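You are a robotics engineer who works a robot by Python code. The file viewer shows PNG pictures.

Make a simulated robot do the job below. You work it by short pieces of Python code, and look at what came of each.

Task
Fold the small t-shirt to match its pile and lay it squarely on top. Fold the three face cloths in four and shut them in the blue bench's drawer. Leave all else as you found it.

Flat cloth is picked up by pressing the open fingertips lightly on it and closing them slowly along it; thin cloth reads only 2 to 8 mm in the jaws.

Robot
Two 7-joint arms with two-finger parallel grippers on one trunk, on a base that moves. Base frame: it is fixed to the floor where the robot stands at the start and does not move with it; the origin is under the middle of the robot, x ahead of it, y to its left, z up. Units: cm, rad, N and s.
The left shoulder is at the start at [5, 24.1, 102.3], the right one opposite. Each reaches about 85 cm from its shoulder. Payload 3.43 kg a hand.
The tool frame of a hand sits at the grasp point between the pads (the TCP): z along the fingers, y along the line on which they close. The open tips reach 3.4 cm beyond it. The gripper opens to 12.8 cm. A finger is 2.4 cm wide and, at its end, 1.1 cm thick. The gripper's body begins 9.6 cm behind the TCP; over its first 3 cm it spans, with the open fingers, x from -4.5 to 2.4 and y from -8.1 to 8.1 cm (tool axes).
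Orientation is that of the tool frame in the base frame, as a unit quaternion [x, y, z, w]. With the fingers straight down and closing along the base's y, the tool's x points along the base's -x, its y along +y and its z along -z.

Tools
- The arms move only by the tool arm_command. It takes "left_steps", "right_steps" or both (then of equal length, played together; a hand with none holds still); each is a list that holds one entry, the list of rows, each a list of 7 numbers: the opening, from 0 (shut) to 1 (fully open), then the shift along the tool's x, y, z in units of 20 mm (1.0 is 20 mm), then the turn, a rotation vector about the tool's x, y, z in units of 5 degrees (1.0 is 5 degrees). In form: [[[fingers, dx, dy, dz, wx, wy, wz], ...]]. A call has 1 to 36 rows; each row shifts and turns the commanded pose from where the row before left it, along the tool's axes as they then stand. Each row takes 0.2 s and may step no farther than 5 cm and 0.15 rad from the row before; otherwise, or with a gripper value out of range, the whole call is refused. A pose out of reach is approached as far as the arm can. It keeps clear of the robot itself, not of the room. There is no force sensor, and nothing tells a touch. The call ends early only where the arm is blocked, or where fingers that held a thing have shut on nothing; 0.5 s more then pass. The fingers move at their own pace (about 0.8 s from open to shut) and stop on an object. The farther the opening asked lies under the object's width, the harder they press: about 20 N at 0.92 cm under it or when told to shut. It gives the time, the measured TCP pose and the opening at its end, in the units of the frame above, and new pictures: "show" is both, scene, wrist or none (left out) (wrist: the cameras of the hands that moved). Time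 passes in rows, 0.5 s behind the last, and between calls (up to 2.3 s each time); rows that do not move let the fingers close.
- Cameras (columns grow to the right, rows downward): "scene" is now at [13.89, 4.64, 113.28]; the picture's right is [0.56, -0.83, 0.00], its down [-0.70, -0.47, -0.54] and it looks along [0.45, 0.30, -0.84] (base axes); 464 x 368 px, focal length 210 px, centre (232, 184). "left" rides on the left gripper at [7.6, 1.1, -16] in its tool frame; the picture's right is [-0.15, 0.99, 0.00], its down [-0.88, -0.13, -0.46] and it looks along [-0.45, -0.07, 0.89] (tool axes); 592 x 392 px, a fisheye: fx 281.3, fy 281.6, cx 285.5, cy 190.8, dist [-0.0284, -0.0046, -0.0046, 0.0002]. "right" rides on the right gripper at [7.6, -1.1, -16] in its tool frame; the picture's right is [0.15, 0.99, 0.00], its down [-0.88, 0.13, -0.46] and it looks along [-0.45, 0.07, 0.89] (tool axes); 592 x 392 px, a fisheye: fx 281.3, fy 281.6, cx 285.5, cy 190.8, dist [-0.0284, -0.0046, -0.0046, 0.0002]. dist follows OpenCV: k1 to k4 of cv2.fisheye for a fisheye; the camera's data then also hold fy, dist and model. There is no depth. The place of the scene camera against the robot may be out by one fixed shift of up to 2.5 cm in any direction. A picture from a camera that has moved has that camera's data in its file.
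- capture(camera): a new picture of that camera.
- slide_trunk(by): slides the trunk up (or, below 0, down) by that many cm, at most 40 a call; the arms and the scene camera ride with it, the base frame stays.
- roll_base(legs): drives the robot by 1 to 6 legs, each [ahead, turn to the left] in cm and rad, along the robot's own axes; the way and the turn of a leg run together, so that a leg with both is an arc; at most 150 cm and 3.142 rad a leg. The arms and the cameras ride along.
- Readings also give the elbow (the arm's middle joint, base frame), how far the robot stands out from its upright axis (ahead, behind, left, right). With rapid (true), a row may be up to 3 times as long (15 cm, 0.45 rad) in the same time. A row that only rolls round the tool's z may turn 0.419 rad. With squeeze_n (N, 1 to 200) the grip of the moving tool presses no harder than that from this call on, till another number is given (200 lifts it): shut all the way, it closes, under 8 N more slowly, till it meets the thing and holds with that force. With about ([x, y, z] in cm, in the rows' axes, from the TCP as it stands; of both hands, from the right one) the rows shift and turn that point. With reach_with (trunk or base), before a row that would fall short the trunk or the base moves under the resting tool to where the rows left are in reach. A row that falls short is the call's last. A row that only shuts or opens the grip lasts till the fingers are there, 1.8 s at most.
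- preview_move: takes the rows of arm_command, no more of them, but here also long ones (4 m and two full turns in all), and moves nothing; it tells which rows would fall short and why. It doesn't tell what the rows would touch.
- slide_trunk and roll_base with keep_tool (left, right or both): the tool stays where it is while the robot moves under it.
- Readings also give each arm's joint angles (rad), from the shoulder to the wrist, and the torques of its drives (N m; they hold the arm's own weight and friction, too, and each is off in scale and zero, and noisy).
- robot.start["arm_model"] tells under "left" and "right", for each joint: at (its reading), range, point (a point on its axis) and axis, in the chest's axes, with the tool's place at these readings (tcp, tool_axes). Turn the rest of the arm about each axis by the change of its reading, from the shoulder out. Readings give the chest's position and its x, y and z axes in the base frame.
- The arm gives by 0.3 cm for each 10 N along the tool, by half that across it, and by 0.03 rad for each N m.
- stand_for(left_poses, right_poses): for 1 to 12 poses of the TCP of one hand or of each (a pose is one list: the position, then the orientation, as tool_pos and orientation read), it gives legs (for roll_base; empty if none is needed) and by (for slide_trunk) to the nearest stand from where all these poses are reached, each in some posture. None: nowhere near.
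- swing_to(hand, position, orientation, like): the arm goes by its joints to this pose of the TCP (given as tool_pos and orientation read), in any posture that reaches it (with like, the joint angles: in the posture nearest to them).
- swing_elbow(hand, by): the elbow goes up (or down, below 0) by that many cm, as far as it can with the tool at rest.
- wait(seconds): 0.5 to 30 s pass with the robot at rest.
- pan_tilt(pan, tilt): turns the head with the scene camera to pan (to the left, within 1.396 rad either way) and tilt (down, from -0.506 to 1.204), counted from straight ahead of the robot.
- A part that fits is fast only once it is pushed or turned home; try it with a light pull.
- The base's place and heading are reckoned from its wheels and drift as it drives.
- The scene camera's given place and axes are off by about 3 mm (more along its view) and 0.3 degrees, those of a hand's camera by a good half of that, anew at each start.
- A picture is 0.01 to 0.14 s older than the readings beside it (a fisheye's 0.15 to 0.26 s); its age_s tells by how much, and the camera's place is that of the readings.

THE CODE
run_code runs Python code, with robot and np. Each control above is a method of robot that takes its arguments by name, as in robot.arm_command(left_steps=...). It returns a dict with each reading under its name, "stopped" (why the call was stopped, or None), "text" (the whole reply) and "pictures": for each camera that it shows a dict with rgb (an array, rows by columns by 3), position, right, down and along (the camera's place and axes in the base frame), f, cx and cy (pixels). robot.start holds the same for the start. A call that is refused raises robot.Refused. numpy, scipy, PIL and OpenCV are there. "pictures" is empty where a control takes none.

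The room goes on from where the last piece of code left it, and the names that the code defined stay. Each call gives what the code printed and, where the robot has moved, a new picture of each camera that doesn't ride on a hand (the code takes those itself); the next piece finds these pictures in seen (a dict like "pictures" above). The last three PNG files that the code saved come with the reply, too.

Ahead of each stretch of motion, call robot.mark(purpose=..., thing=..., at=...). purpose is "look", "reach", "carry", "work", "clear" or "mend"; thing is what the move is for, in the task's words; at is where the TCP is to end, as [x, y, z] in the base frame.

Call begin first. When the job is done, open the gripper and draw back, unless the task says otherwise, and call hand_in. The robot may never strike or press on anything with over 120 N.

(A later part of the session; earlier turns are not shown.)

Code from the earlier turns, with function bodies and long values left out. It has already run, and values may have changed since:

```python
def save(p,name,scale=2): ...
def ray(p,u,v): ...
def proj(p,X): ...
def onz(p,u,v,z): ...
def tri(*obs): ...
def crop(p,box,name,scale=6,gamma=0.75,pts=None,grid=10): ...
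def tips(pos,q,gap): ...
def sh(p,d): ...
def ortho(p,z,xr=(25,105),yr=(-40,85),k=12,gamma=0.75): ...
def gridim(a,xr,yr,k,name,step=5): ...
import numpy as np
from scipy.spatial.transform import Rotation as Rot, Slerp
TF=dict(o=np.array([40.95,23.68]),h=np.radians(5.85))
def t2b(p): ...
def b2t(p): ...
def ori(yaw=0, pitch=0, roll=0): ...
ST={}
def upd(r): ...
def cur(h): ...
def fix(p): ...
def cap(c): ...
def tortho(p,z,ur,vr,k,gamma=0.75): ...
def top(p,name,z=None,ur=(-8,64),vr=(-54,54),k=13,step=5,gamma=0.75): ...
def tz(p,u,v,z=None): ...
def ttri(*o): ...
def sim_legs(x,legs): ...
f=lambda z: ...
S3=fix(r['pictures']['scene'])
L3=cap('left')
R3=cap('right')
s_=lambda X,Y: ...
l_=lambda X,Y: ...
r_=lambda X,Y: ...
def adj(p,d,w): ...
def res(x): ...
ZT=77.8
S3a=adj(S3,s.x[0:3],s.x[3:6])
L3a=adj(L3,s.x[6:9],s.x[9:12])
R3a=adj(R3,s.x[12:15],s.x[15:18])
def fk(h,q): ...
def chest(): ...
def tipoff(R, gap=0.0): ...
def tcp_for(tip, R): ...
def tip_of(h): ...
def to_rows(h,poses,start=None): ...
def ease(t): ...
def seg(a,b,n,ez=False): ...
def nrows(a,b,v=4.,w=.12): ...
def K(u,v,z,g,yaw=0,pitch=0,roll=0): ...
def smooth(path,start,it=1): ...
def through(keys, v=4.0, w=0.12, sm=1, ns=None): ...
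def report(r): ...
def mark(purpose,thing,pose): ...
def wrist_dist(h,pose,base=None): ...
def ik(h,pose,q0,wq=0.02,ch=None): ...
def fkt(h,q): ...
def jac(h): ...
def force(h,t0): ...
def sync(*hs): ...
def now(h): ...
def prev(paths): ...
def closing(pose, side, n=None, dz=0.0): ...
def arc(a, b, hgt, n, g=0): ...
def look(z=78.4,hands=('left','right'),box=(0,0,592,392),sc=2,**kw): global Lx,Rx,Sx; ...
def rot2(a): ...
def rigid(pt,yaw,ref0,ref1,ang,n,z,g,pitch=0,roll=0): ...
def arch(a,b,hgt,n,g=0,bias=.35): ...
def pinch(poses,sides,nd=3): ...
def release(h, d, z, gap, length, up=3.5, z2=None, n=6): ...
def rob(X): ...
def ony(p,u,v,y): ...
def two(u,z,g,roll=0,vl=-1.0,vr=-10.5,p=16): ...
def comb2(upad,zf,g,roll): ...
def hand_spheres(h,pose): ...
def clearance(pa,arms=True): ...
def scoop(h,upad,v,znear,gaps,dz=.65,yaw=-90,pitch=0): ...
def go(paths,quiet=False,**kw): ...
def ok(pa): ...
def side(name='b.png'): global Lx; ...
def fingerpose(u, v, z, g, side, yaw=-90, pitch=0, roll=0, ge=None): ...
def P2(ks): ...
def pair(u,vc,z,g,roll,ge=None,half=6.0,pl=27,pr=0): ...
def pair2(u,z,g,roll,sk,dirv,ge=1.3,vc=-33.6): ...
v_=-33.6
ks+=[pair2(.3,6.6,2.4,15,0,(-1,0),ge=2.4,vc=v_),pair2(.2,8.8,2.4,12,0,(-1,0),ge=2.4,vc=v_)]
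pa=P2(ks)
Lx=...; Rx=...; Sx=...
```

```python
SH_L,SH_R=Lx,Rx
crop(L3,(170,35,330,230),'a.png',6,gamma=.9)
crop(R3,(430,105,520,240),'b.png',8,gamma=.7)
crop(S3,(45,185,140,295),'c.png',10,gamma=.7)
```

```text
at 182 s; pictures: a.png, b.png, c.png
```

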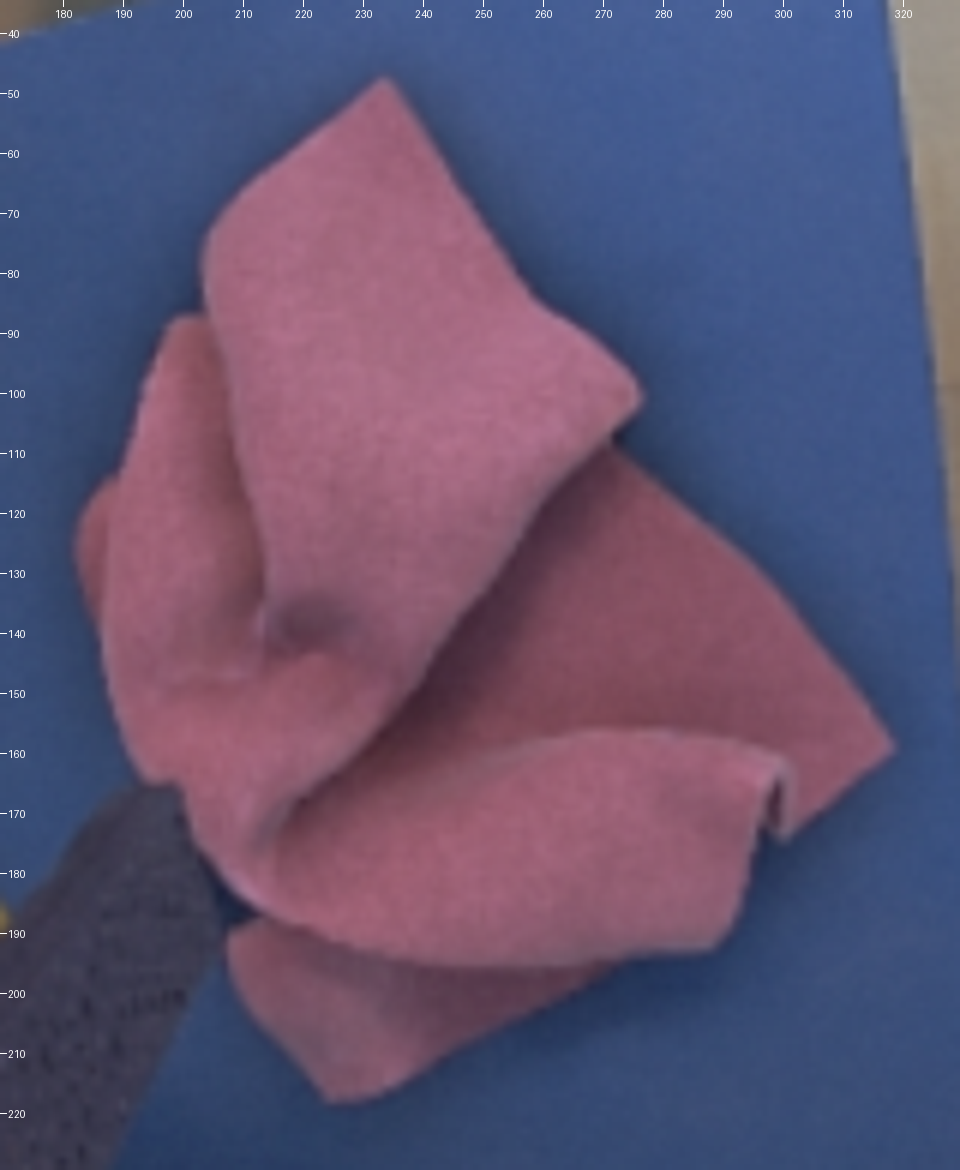

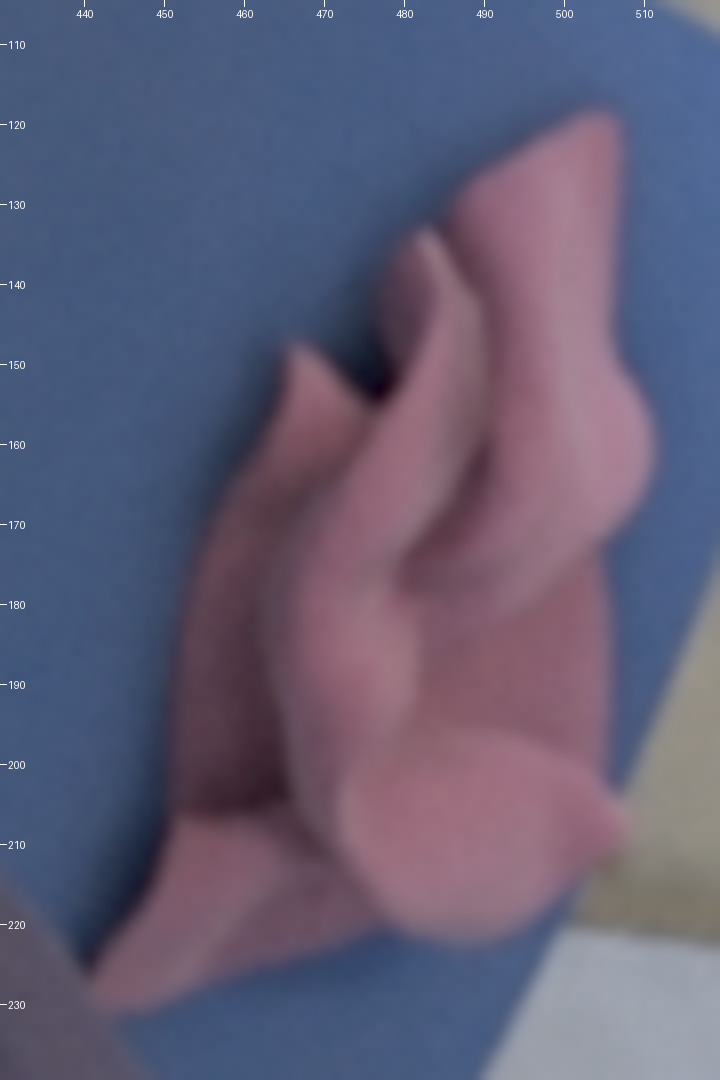

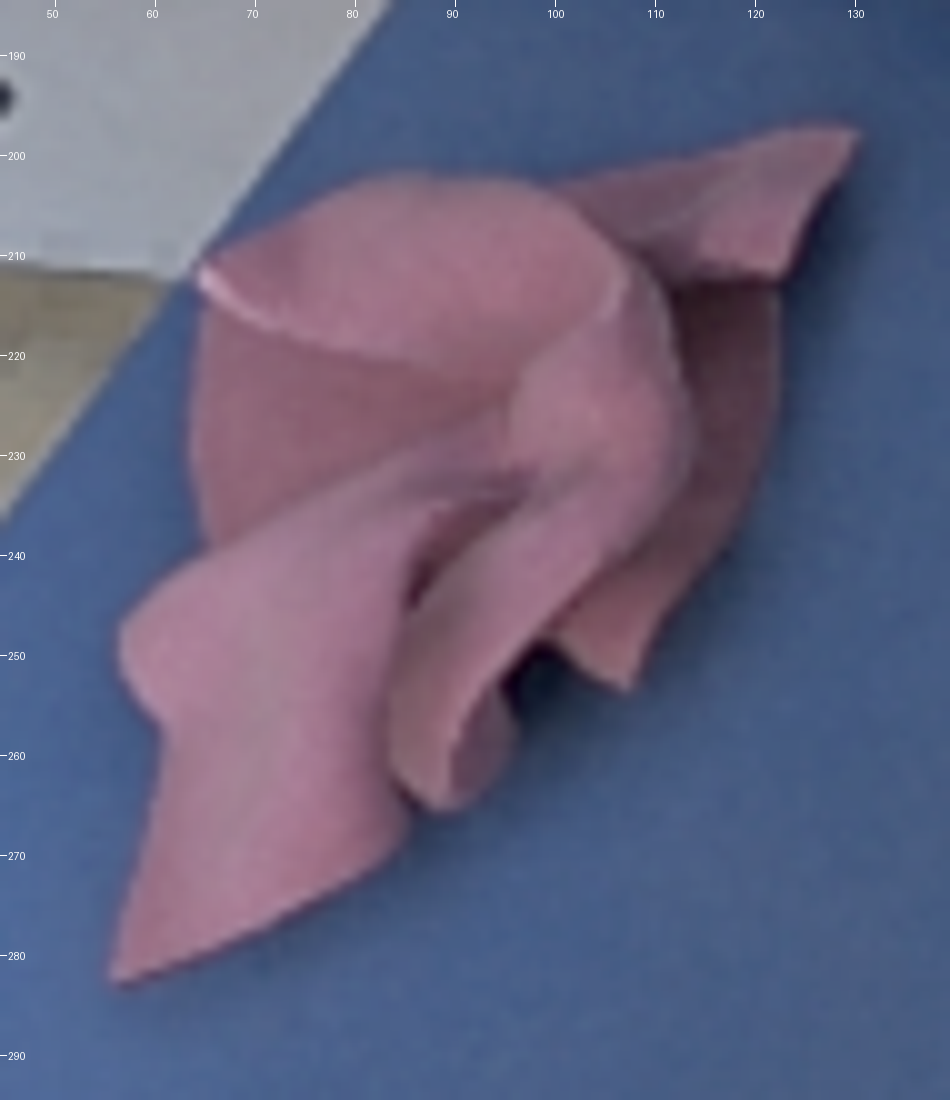

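```python
print('A',tz(L3a,233.5,47.5,78.3),'B',tz(L3a,318.5,158.5,78.3),'D',ttri((R3a,466,147),(S3a,107.3,253.5)),tz(R3a,466,147,78.3),'curl',ttri((R3a,483,133),(S3a,89,265),(L3a,200,87)),'top',ttri((L3a,213,140),(S3a,97,233)))
lib7=r'''
def before_roll(pose,legs):
    # the pose to take now so that it is `pose` after the legs are driven
    x0=np.array(ST['robot x, y, heading'],float);x1=sim_legs(x0,legs)
    D=Rot.from_euler('z',x0[2]-x1[2]);p=D.apply(pose[0]-np.r_[x1[:2],0])+np.r_[x0[:2],0]
    return (p,D*pose[1],pose[2])
def roll(legs,**kw):
    r=upd(robot.roll_base(legs=legs,**kw));sync();report(r);print(ST['robot x, y, heading']);return r
'''
open('lib7.py','w').write(lib7);exec(lib7)
legs=[[11.5,0.45]]
a=K(6.2,35.6,9,4.0,yaw=-104,pitch=10);b=K(14,26.5,9,4.0,yaw=-92,pitch=-25)
a0,b0=before_roll(a,legs),before_roll(b,legs)
print(wrist_dist('left',a0),wrist_dist('right',b0),b2t(a0[0]),b2t(b0[0]))
sync()
pa=through({'left':[K(3,-18,13,3,yaw=-95,pitch=22,roll=8),a0],'right':[K(3,-33,13,3,yaw=-95,pitch=-5,roll=8),b0]},v=3.5,sm=2)
print(clearance(pa));print(ok(pa))
```

```text
A [ 3.23 36.35 78.3 ] B [20.56 45.52 78.3 ] D (array([11.02, 28.19, 78.31]), [0.0, 0.0]) [11.01 28.18 78.3 ] curl (array([ 7.62, 30.91, 78.71]), [0.12, 0.12, 0.03]) top (array([14.93, 31.79, 80.8 ]), [0.04, 0.04])
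(44.2, array([49., 25., -4.])) (45.6, array([44., -1., -6.])) [ 9.35316053 15.51681118 90.33935936] [11.37089515  2.20504856 90.34632656]
[6.4 7.3 8.  8.4 8.3 8.2 8.  7.7 7.5 7.1 6.7 6.4 6.1 5.8]
every row is in reach
True
at 182 s; pictures: scene
```

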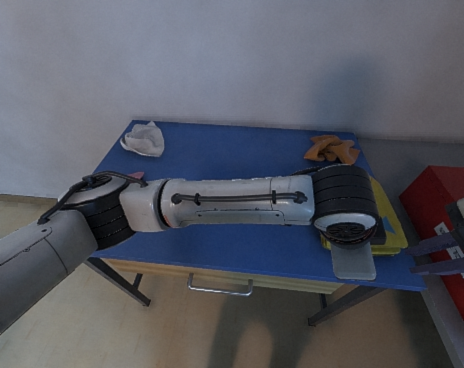

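```python
import glob,os
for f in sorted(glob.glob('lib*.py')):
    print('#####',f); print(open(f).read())
print(os.getcwd())
print(report() if callable(report) else '')
```

```text
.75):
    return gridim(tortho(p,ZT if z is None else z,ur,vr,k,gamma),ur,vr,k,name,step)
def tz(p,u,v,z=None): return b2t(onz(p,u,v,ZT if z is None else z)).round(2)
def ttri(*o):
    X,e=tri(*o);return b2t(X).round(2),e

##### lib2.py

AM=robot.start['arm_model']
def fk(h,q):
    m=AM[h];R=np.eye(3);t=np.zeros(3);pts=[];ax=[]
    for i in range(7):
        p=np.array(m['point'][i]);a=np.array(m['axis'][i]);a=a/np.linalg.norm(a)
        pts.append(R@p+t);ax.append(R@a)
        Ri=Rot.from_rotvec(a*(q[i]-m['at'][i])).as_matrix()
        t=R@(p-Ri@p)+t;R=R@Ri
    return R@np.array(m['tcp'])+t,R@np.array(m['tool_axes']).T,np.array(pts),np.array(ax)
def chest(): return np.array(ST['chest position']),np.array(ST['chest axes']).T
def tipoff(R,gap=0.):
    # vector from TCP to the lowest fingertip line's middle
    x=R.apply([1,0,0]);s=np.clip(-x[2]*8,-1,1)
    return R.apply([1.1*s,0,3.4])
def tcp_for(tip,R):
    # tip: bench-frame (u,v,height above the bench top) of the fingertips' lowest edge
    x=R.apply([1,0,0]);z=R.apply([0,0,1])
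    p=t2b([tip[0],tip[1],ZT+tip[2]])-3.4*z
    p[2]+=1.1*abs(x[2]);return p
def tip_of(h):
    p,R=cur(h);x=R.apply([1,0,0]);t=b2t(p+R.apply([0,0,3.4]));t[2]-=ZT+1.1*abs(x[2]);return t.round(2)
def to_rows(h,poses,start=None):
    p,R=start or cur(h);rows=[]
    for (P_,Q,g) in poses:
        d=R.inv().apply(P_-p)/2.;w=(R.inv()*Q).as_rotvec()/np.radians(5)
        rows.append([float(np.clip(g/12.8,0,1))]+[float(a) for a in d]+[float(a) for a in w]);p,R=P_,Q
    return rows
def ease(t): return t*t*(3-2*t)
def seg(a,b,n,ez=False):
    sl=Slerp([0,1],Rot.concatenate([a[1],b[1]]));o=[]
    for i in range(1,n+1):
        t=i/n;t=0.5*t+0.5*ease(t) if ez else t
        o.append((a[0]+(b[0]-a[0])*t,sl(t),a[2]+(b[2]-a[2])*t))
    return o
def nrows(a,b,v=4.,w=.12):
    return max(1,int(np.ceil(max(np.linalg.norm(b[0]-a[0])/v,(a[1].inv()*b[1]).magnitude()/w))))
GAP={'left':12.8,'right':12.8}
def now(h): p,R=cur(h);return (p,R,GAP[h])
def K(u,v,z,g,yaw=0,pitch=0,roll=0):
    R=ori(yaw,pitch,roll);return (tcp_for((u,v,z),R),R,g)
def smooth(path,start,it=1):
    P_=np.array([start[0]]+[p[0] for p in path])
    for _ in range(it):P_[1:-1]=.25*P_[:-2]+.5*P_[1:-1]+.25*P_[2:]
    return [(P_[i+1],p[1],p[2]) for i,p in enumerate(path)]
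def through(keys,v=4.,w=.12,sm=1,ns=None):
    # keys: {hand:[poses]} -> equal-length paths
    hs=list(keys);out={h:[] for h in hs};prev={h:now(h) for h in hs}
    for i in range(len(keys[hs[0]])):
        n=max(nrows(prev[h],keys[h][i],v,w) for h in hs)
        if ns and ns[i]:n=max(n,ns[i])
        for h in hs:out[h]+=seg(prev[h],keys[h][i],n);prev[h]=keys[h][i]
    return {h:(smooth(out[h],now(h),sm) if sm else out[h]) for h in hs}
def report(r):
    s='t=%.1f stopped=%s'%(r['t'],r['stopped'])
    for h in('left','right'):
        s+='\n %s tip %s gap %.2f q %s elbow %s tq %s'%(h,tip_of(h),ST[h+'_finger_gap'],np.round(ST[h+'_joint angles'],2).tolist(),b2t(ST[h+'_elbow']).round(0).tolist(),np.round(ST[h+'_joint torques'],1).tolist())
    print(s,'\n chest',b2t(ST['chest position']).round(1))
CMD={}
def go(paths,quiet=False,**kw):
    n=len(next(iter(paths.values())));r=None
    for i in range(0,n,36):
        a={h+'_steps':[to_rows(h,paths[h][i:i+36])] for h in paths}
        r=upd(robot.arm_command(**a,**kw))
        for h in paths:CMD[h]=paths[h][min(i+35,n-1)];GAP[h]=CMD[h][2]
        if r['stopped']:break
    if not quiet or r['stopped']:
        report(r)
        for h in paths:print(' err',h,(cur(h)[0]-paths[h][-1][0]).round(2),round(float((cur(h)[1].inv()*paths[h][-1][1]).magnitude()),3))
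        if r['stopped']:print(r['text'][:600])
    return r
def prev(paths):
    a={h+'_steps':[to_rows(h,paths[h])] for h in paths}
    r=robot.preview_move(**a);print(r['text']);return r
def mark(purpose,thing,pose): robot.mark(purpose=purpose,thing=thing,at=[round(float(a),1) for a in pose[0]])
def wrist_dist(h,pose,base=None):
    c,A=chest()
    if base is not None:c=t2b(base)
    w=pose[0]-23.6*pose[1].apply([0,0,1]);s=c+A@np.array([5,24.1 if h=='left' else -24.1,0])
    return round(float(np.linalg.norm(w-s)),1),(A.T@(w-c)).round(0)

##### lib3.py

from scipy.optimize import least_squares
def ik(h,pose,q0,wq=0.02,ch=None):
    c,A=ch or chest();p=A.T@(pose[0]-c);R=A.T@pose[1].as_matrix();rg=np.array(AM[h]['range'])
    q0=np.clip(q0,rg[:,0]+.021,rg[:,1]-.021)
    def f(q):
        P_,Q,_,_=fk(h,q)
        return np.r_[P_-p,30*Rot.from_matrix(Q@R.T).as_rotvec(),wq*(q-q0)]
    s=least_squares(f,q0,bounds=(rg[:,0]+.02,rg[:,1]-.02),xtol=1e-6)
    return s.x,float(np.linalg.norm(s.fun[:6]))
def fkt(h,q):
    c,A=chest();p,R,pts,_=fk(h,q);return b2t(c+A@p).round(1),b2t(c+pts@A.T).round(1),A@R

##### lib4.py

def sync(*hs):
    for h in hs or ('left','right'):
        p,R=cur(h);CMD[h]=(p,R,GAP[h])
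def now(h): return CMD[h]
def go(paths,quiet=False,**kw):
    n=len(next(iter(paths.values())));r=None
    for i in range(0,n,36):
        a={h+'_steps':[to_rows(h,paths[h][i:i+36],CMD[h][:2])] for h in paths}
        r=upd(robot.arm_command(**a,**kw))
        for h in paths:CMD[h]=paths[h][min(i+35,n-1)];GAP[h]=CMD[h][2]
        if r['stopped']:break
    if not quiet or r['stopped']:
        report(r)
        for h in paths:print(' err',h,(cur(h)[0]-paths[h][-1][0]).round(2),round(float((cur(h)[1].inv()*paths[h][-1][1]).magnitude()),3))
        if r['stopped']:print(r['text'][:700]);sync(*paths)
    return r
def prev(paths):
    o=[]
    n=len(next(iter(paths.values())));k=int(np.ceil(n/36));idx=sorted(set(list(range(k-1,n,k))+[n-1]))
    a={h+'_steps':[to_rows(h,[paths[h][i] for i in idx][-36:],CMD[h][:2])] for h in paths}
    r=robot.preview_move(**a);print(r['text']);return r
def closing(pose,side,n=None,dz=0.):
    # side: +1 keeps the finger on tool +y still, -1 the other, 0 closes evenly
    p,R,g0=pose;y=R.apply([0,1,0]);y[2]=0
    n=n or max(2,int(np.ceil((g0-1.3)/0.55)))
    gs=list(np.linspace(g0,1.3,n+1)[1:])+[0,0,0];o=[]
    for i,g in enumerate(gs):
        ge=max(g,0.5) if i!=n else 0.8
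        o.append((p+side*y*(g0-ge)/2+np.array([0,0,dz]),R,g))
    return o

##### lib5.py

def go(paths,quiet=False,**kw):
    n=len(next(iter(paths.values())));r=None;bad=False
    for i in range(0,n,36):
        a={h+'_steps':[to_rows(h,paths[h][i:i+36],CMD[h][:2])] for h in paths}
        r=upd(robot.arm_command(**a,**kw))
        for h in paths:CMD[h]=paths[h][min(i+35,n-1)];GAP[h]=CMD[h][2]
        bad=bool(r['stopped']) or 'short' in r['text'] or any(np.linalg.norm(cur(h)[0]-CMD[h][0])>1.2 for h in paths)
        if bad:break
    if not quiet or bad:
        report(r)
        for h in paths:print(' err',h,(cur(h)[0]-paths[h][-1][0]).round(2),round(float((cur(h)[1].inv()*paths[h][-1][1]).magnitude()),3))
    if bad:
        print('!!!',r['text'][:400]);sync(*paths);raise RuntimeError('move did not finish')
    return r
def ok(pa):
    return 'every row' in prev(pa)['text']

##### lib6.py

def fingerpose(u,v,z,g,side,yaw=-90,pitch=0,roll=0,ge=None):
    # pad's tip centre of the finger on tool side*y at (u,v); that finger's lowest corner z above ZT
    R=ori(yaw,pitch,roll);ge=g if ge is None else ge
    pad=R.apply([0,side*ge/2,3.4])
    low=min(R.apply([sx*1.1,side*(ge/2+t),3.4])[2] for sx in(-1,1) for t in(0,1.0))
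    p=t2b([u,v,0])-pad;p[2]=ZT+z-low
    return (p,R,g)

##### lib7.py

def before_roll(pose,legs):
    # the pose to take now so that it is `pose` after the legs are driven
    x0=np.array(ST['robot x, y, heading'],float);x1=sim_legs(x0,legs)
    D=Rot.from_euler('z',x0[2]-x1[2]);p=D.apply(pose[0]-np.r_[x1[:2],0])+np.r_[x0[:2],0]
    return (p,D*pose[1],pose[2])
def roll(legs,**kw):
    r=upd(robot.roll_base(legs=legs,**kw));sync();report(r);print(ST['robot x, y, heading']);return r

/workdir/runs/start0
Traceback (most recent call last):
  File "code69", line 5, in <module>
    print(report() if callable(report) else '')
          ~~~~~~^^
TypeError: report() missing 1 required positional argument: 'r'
at 182 s; pictures: none, as the robot has not moved
```

```python
Sx=cap('scene')
from PIL import Image
Image.fromarray(Sx['rgb']).resize((1392,1104),Image.LANCZOS).save('b.png')
top(Sx,'a.png',ZT,(-10,65),(-50,50),10,10)
print(tip_of('left'),tip_of('right'),legs,len(pa['left']))
```

```text
[  1.48 -27.57   9.43] [  1.47 -39.63   9.21] [[11.5, 0.45]] 14
at 182 s; pictures: b.png, a.png
```

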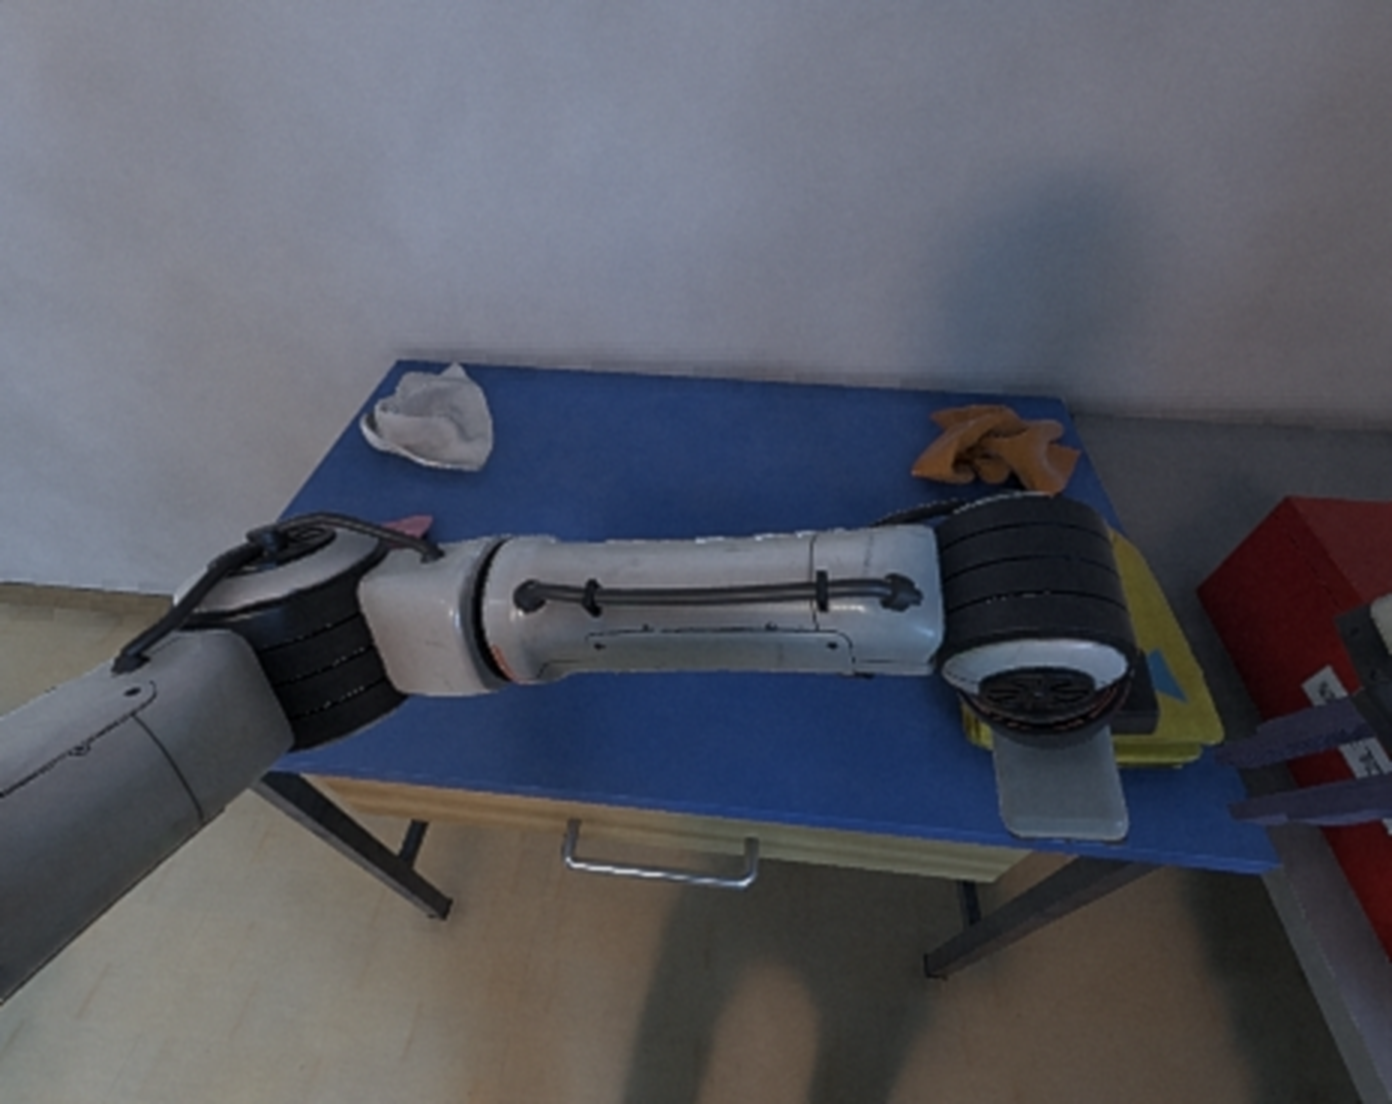

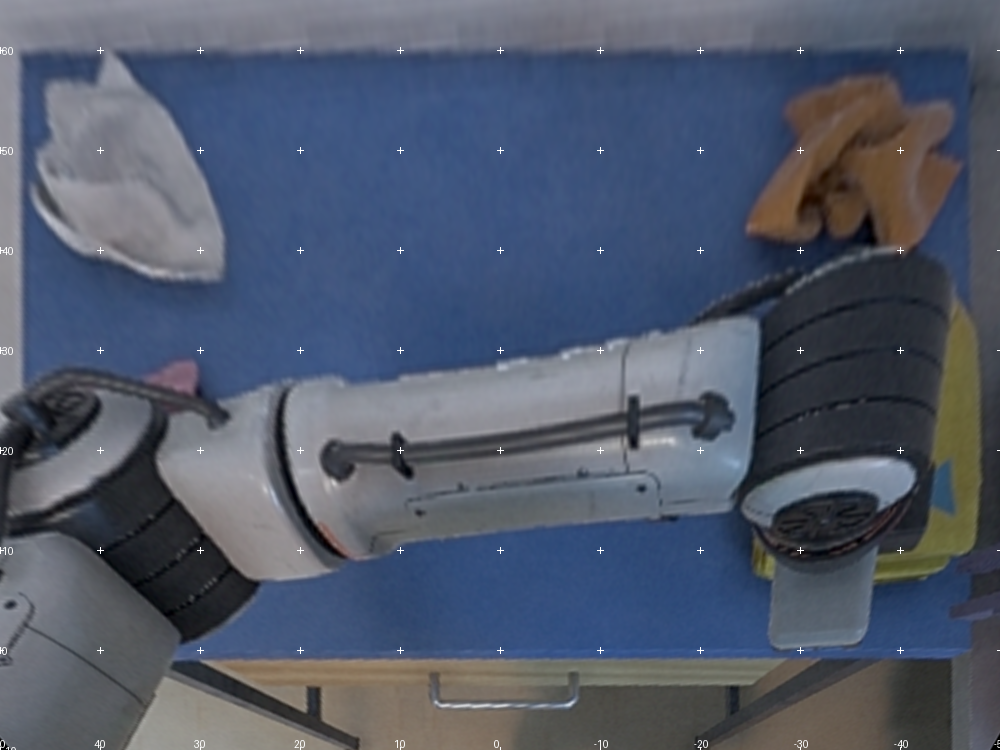

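```python
def tipp(pose):
    p,R,g=pose;x=R.apply([1,0,0]);t=b2t(p+R.apply([0,0,3.4]));t[2]-=ZT+1.1*abs(x[2]);return t.round(1)
for l,r_ in zip(pa['left'],pa['right']): print(tipp(l),tipp(r_),l[2],r_[2])
print(tipp(a),tipp(b),tipp(a0),tipp(b0))
print(ST['robot x, y, heading'],sim_legs(np.array(ST['robot x, y, heading']),legs))
print(ok(pa))
crop(L3a,(0,0,592,392),'c.png',2,0.75)
```

```text
[  2.  -24.4  10.6] [  2.  -37.4  10.5] 2.6 2.6
[  2.5 -21.2  11.7] [  2.5 -35.1  11.6] 2.8 2.8
[  3.  -18.1  12.4] [  3.1 -32.6  12.4] 3.0 3.0
[  3.5 -15.   12.5] [  3.8 -29.6  12.5] 3.090909090909091 3.090909090909091
[  4.1 -12.   12.3] [  4.6 -26.4  12.2] 3.1818181818181817 3.1818181818181817
[ 4.6 -9.  11.9] [  5.4 -23.   11.9] 3.2727272727272725 3.2727272727272725
[ 5.1 -6.  11.5] [  6.2 -19.7  11.5] 3.3636363636363638 3.3636363636363638
[ 5.7 -3.  11.2] [  7.1 -16.4  11.1] 3.4545454545454546 3.4545454545454546
[ 6.2 -0.  10.8] [  7.9 -13.1  10.8] 3.5454545454545454 3.5454545454545454
[ 6.7  3.  10.4] [ 8.7 -9.8 10.4] 3.6363636363636362 3.6363636363636362
[ 7.3  6.  10.1] [ 9.5 -6.5 10. ] 3.7272727272727275 3.7272727272727275
[7.8 9.  9.7] [10.4 -3.1  9.7] 3.8181818181818183 3.8181818181818183
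[ 8.4 12.   9.4] [11.2  0.2  9.3] 3.909090909090909 3.909090909090909
[ 9.  15.1  9. ] [12.   3.5  9. ] 4.0 4.0
[ 6.2 35.6  9. ] [14.  26.5  9. ] [ 9.  15.1  9. ] [12.   3.5  9. ]
[4.1, 14.23, 0.119] [14.835136  18.0757959  0.569    ]
every row is in reach
True
at 182 s; pictures: scene, c.png
```

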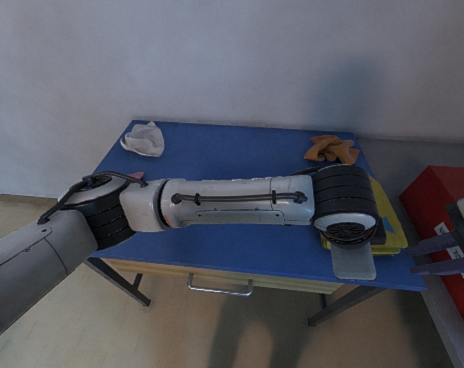

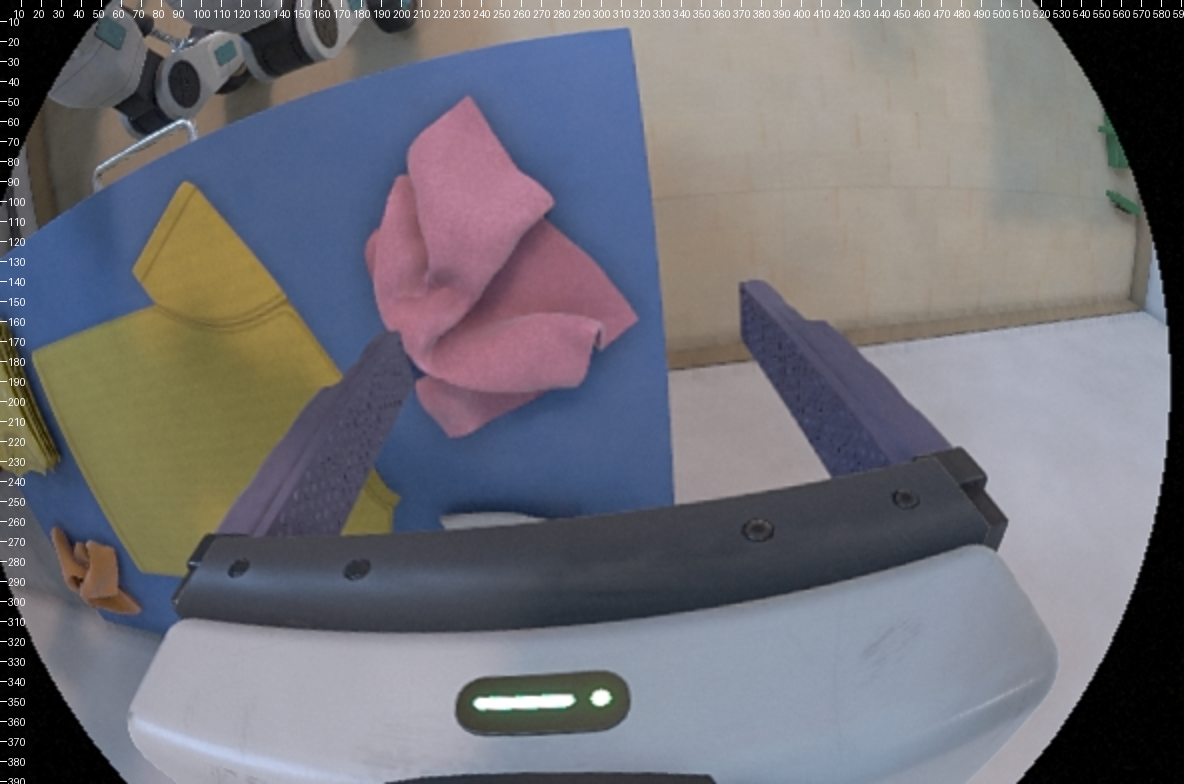

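```python
mark("reach","pink face cloth",a)
go(pa,quiet=True)
S_mid=cap('scene')
roll(legs)
look(78.2)
top(S_mid,'d.png',ZT+6.5,(-2,34),(-50,-14),24,5)
```

```text
t=187.7 stopped=None
 left tip [ 5.5  36.16  9.08] gap 4.04 q [1.23, 0.79, -1.22, 1.66, 1.52, -1.67, -1.44] elbow [-22.0, 49.0, 110.0] tq [13.4, 0.3, 6.8, 0.6, 0.2, 0.1, 0.0]
 right tip [13.51 27.24  9.15] gap 3.87 q [1.6, 0.22, -1.78, 1.59, -1.7, 0.95, 0.35] elbow [19.0, -13.0, 118.0] tq [12.7, 0.2, 7.4, -0.1, -0.0, -0.5, -0.1] 
 chest [-25.8  -3.6 117.5]
[14.82, 18.27, 0.591]
at 188 s; pictures: scene, b.png, c.png, d.png
```

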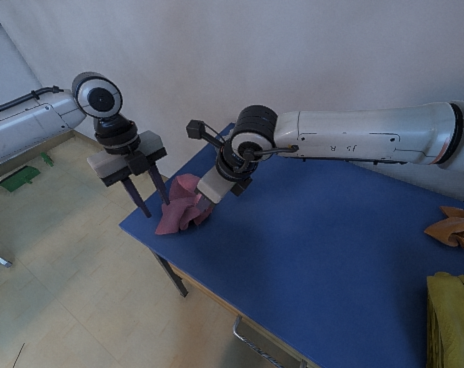

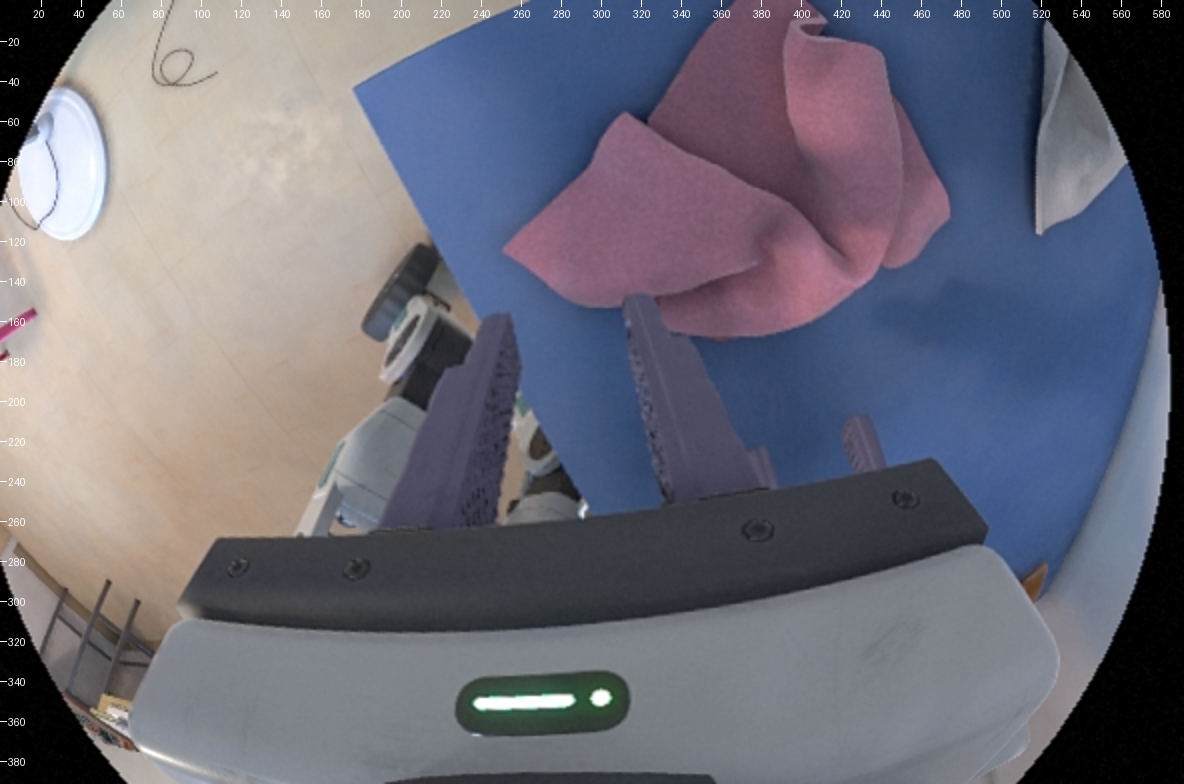

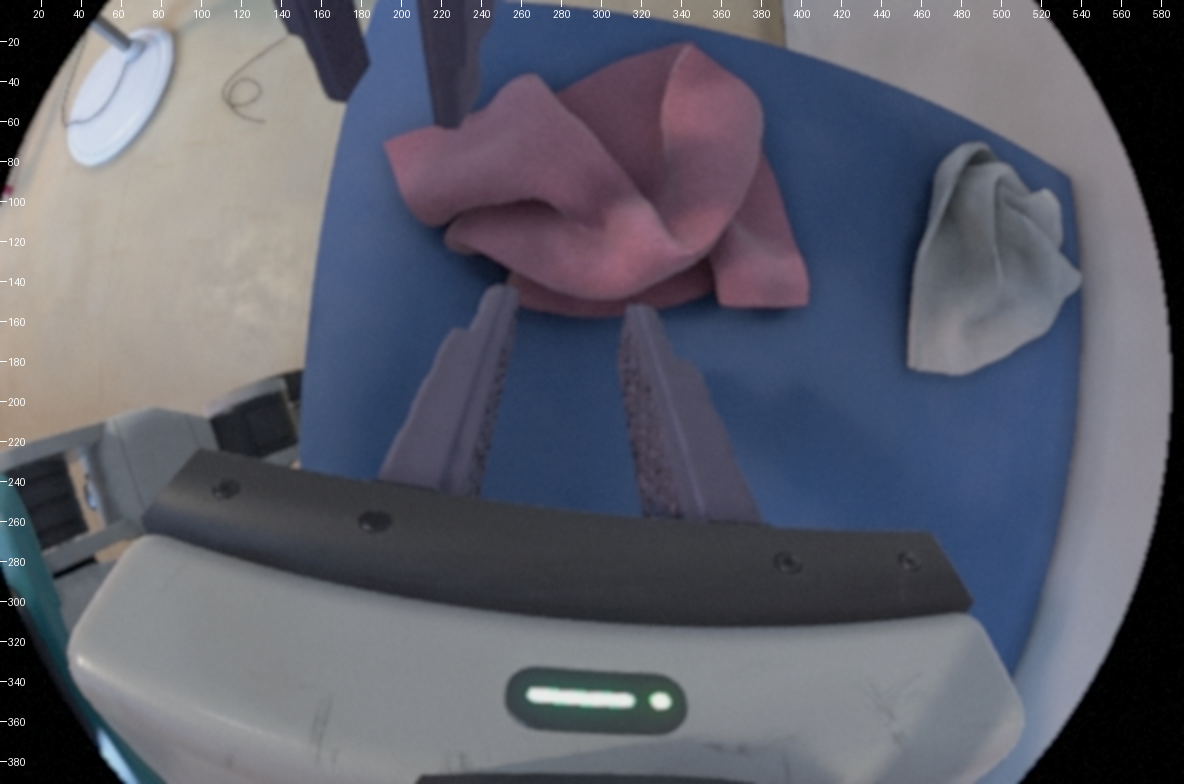

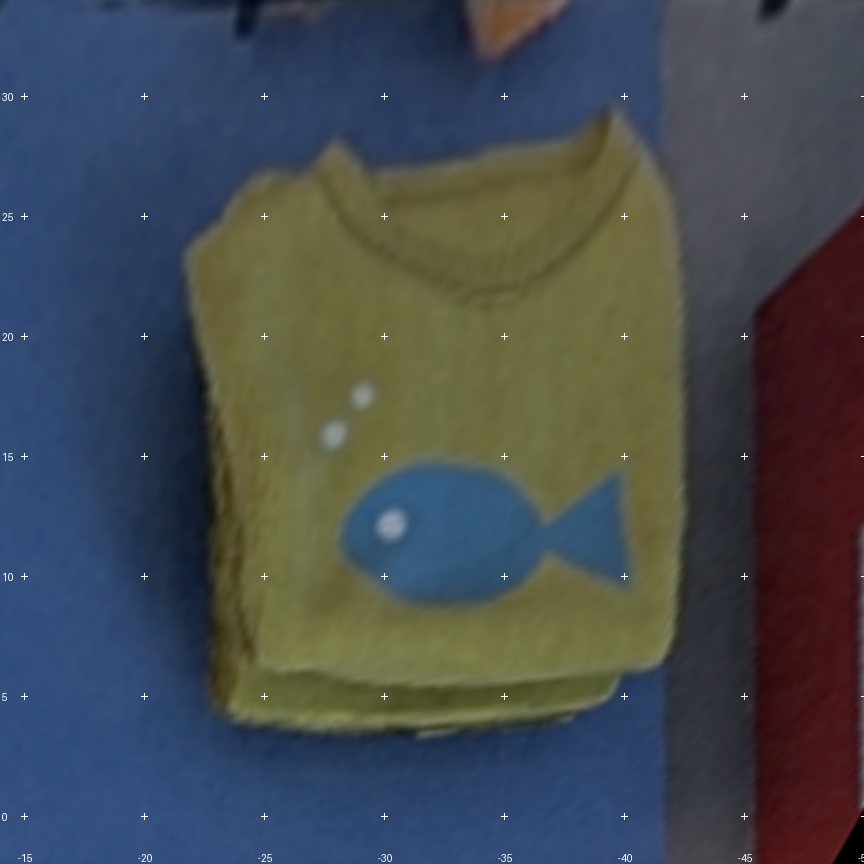

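```python
top(Lx,'a.png',ZT+0.4,(-4,32),(20,52),28,2)
top(Rx,'b.png',ZT+0.4,(-4,32),(20,52),28,2)
print('bench corner L',tz(Lx,176.5,44.5,ZT+0.2))
print('A',ttri((Lx,251,124.5),(Rx,192,71.5)))
print('C',ttri((Lx,474,105),(Rx,404,152)))
print('peak1',ttri((Lx,313,56),(Rx,262,37)))
crop(Rx,(180,10,420,180),'c.png',5,0.7)
```

```text
bench corner L [-1.13 47.79 78.  ]
A (array([ 2.28, 37.06, 78.75]), [0.01, 0.01])
C (array([27.73, 31.13, 78.18]), [0.09, 0.09])
peak1 (array([10.  , 41.61, 79.91]), [0.31, 0.31])
at 188 s; pictures: a.png, b.png, c.png
```

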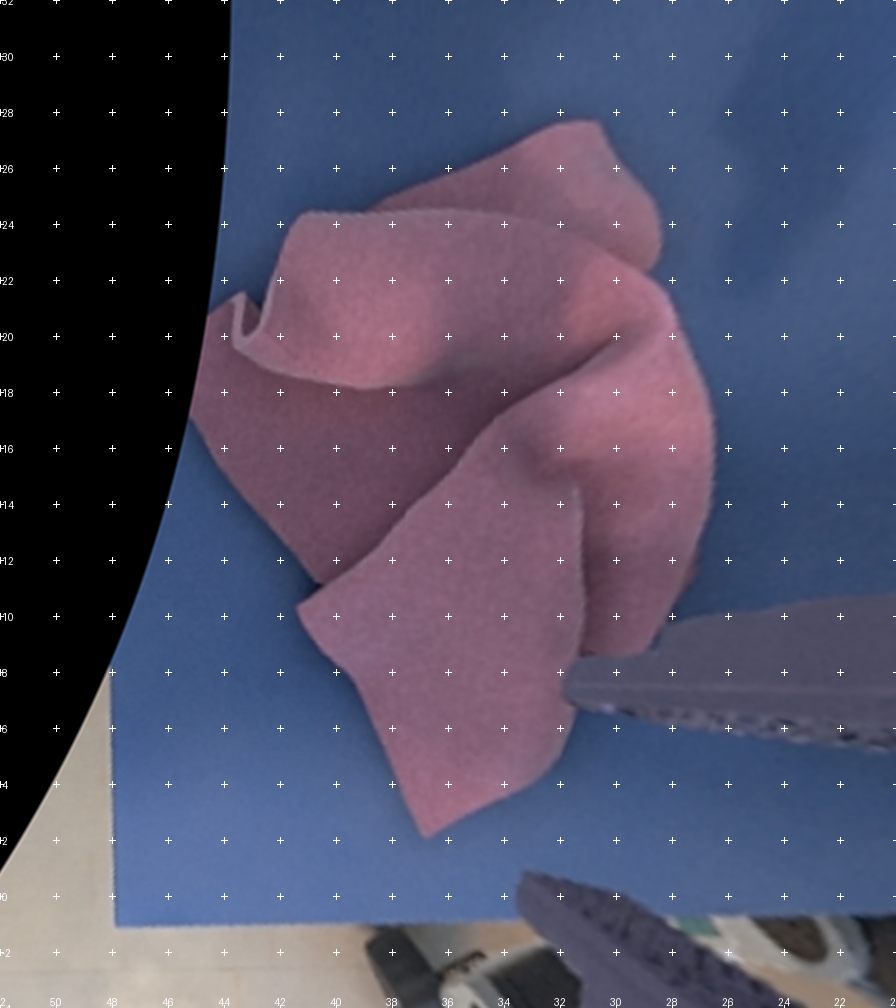

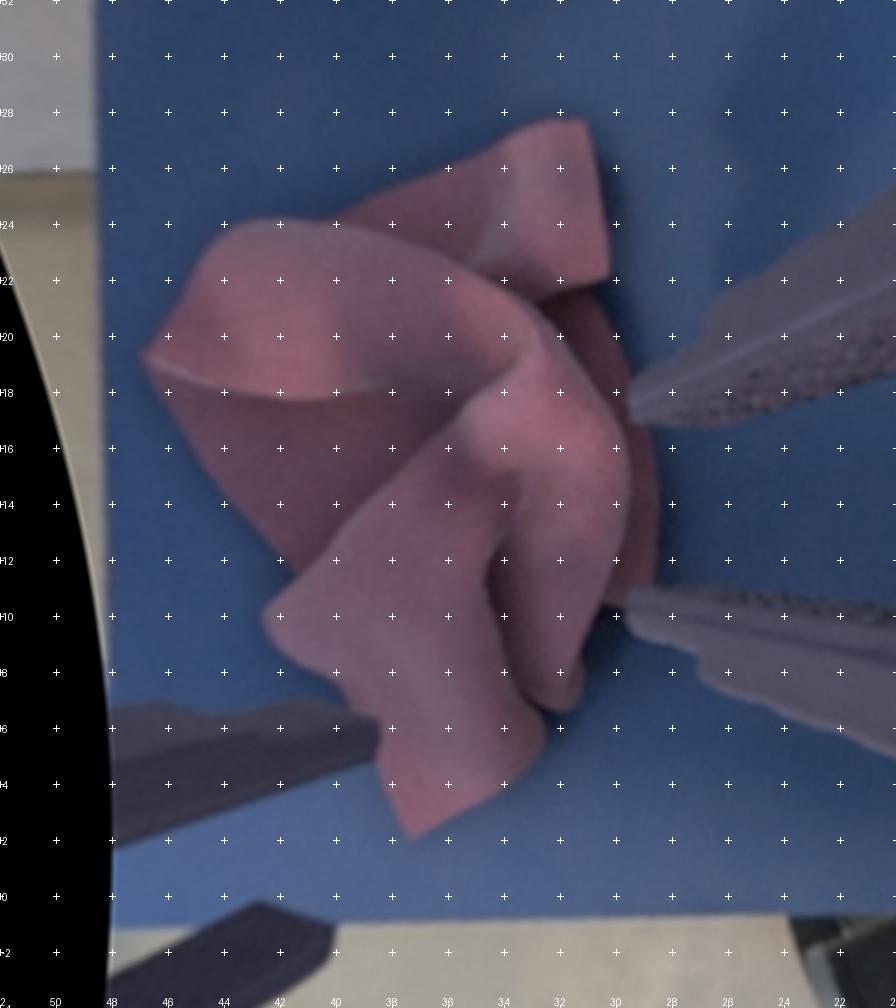

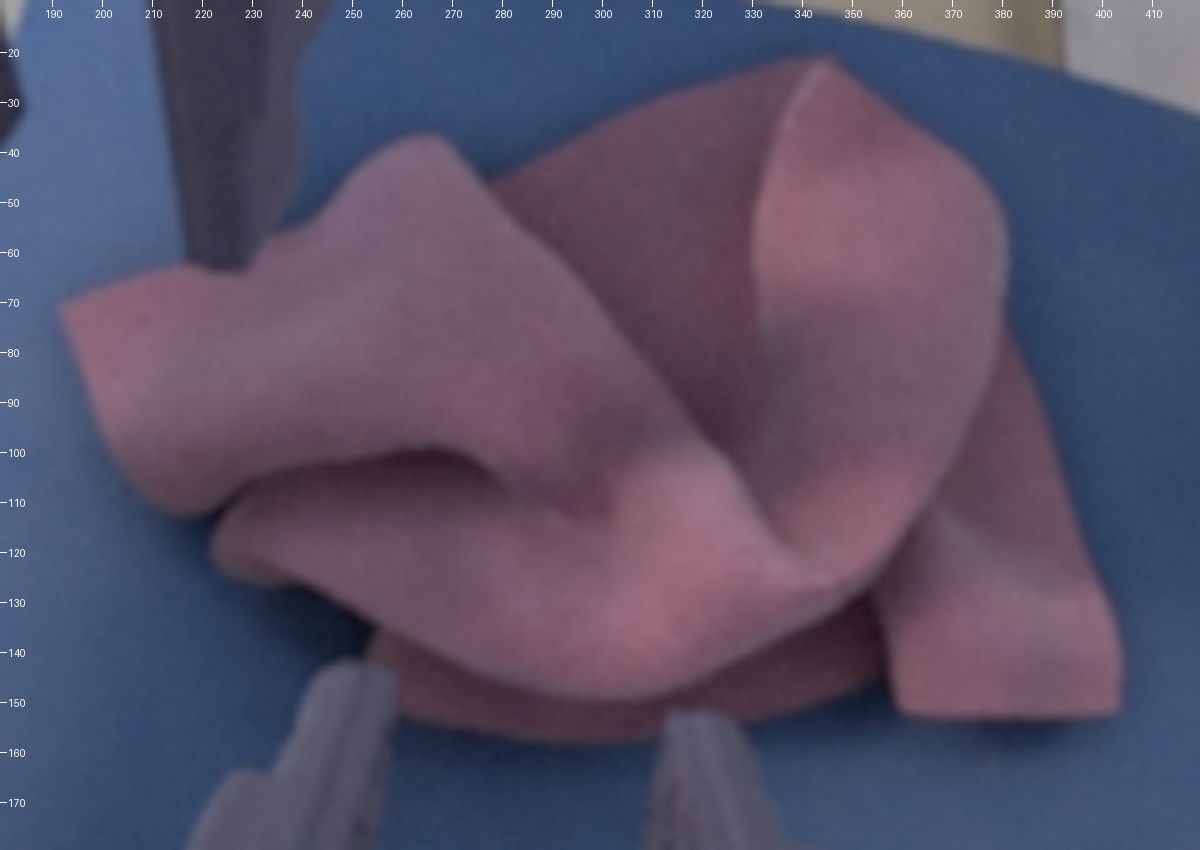

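```python
def refit(meas,true,w=None):
    # meas: points in the present TF; true: where they are on the bench
    m=np.array(meas,float);t=np.array(true,float);mb=t2b(np.c_[m,np.zeros(len(m))])[:,:2]
    mc,tc=mb.mean(0),t.mean(0);H=(t-tc).T@(mb-mc);h=np.arctan2(H[0,1]-H[1,0],H[0,0]+H[1,1])
    c,s=np.cos(h),np.sin(h);TF['h']=h;TF['o']=mc-np.array([[c,-s],[s,c]])@tc
    print(TF,(b2t(np.c_[mb,np.zeros(len(m))])[:,:2]-t).round(2).tolist())
TF_old=dict(TF)
refit([(2.28,37.06),(27.73,31.13),(-1.13,47.79),(-0.72,24.0),(28,48.45)],[(3.2,36.35),(28.6,29.8),(0,47.5),(0,23.5),(29.1,47.5)])
top(Sx,'a.png',ZT+0.2,(-10,65),(-50,52),10,10)
top(Rx,'b.png',ZT+0.4,(10,34),(24,50),36,2)
top(Lx,'c.png',ZT+0.4,(10,34),(24,50),36,2)
print('C',ttri((Lx,474,105),(Rx,404,152)),'tunnel',ttri((Lx,447,133),(Rx,359,152)))
print(b2t(ST['chest position']),ST['robot x, y, heading'][2]-TF['h'])
```

```text
{'o': array([40.08986091, 25.24770921]), 'h': np.float64(0.13657588668819148)} [[0.02, 0.14], [-0.06, 0.23], [0.03, -0.21], [-0.06, -0.0], [0.07, -0.16]]
C (array([28.53, 30.03, 78.18]), [0.09, 0.09]) tunnel (array([22.48, 29.01, 80.44]), [0.31, 0.31])
[-25.67708538  -3.58511519 117.48      ] 0.4544241133118085
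at 188 s; pictures: a.png, b.png, c.png
```

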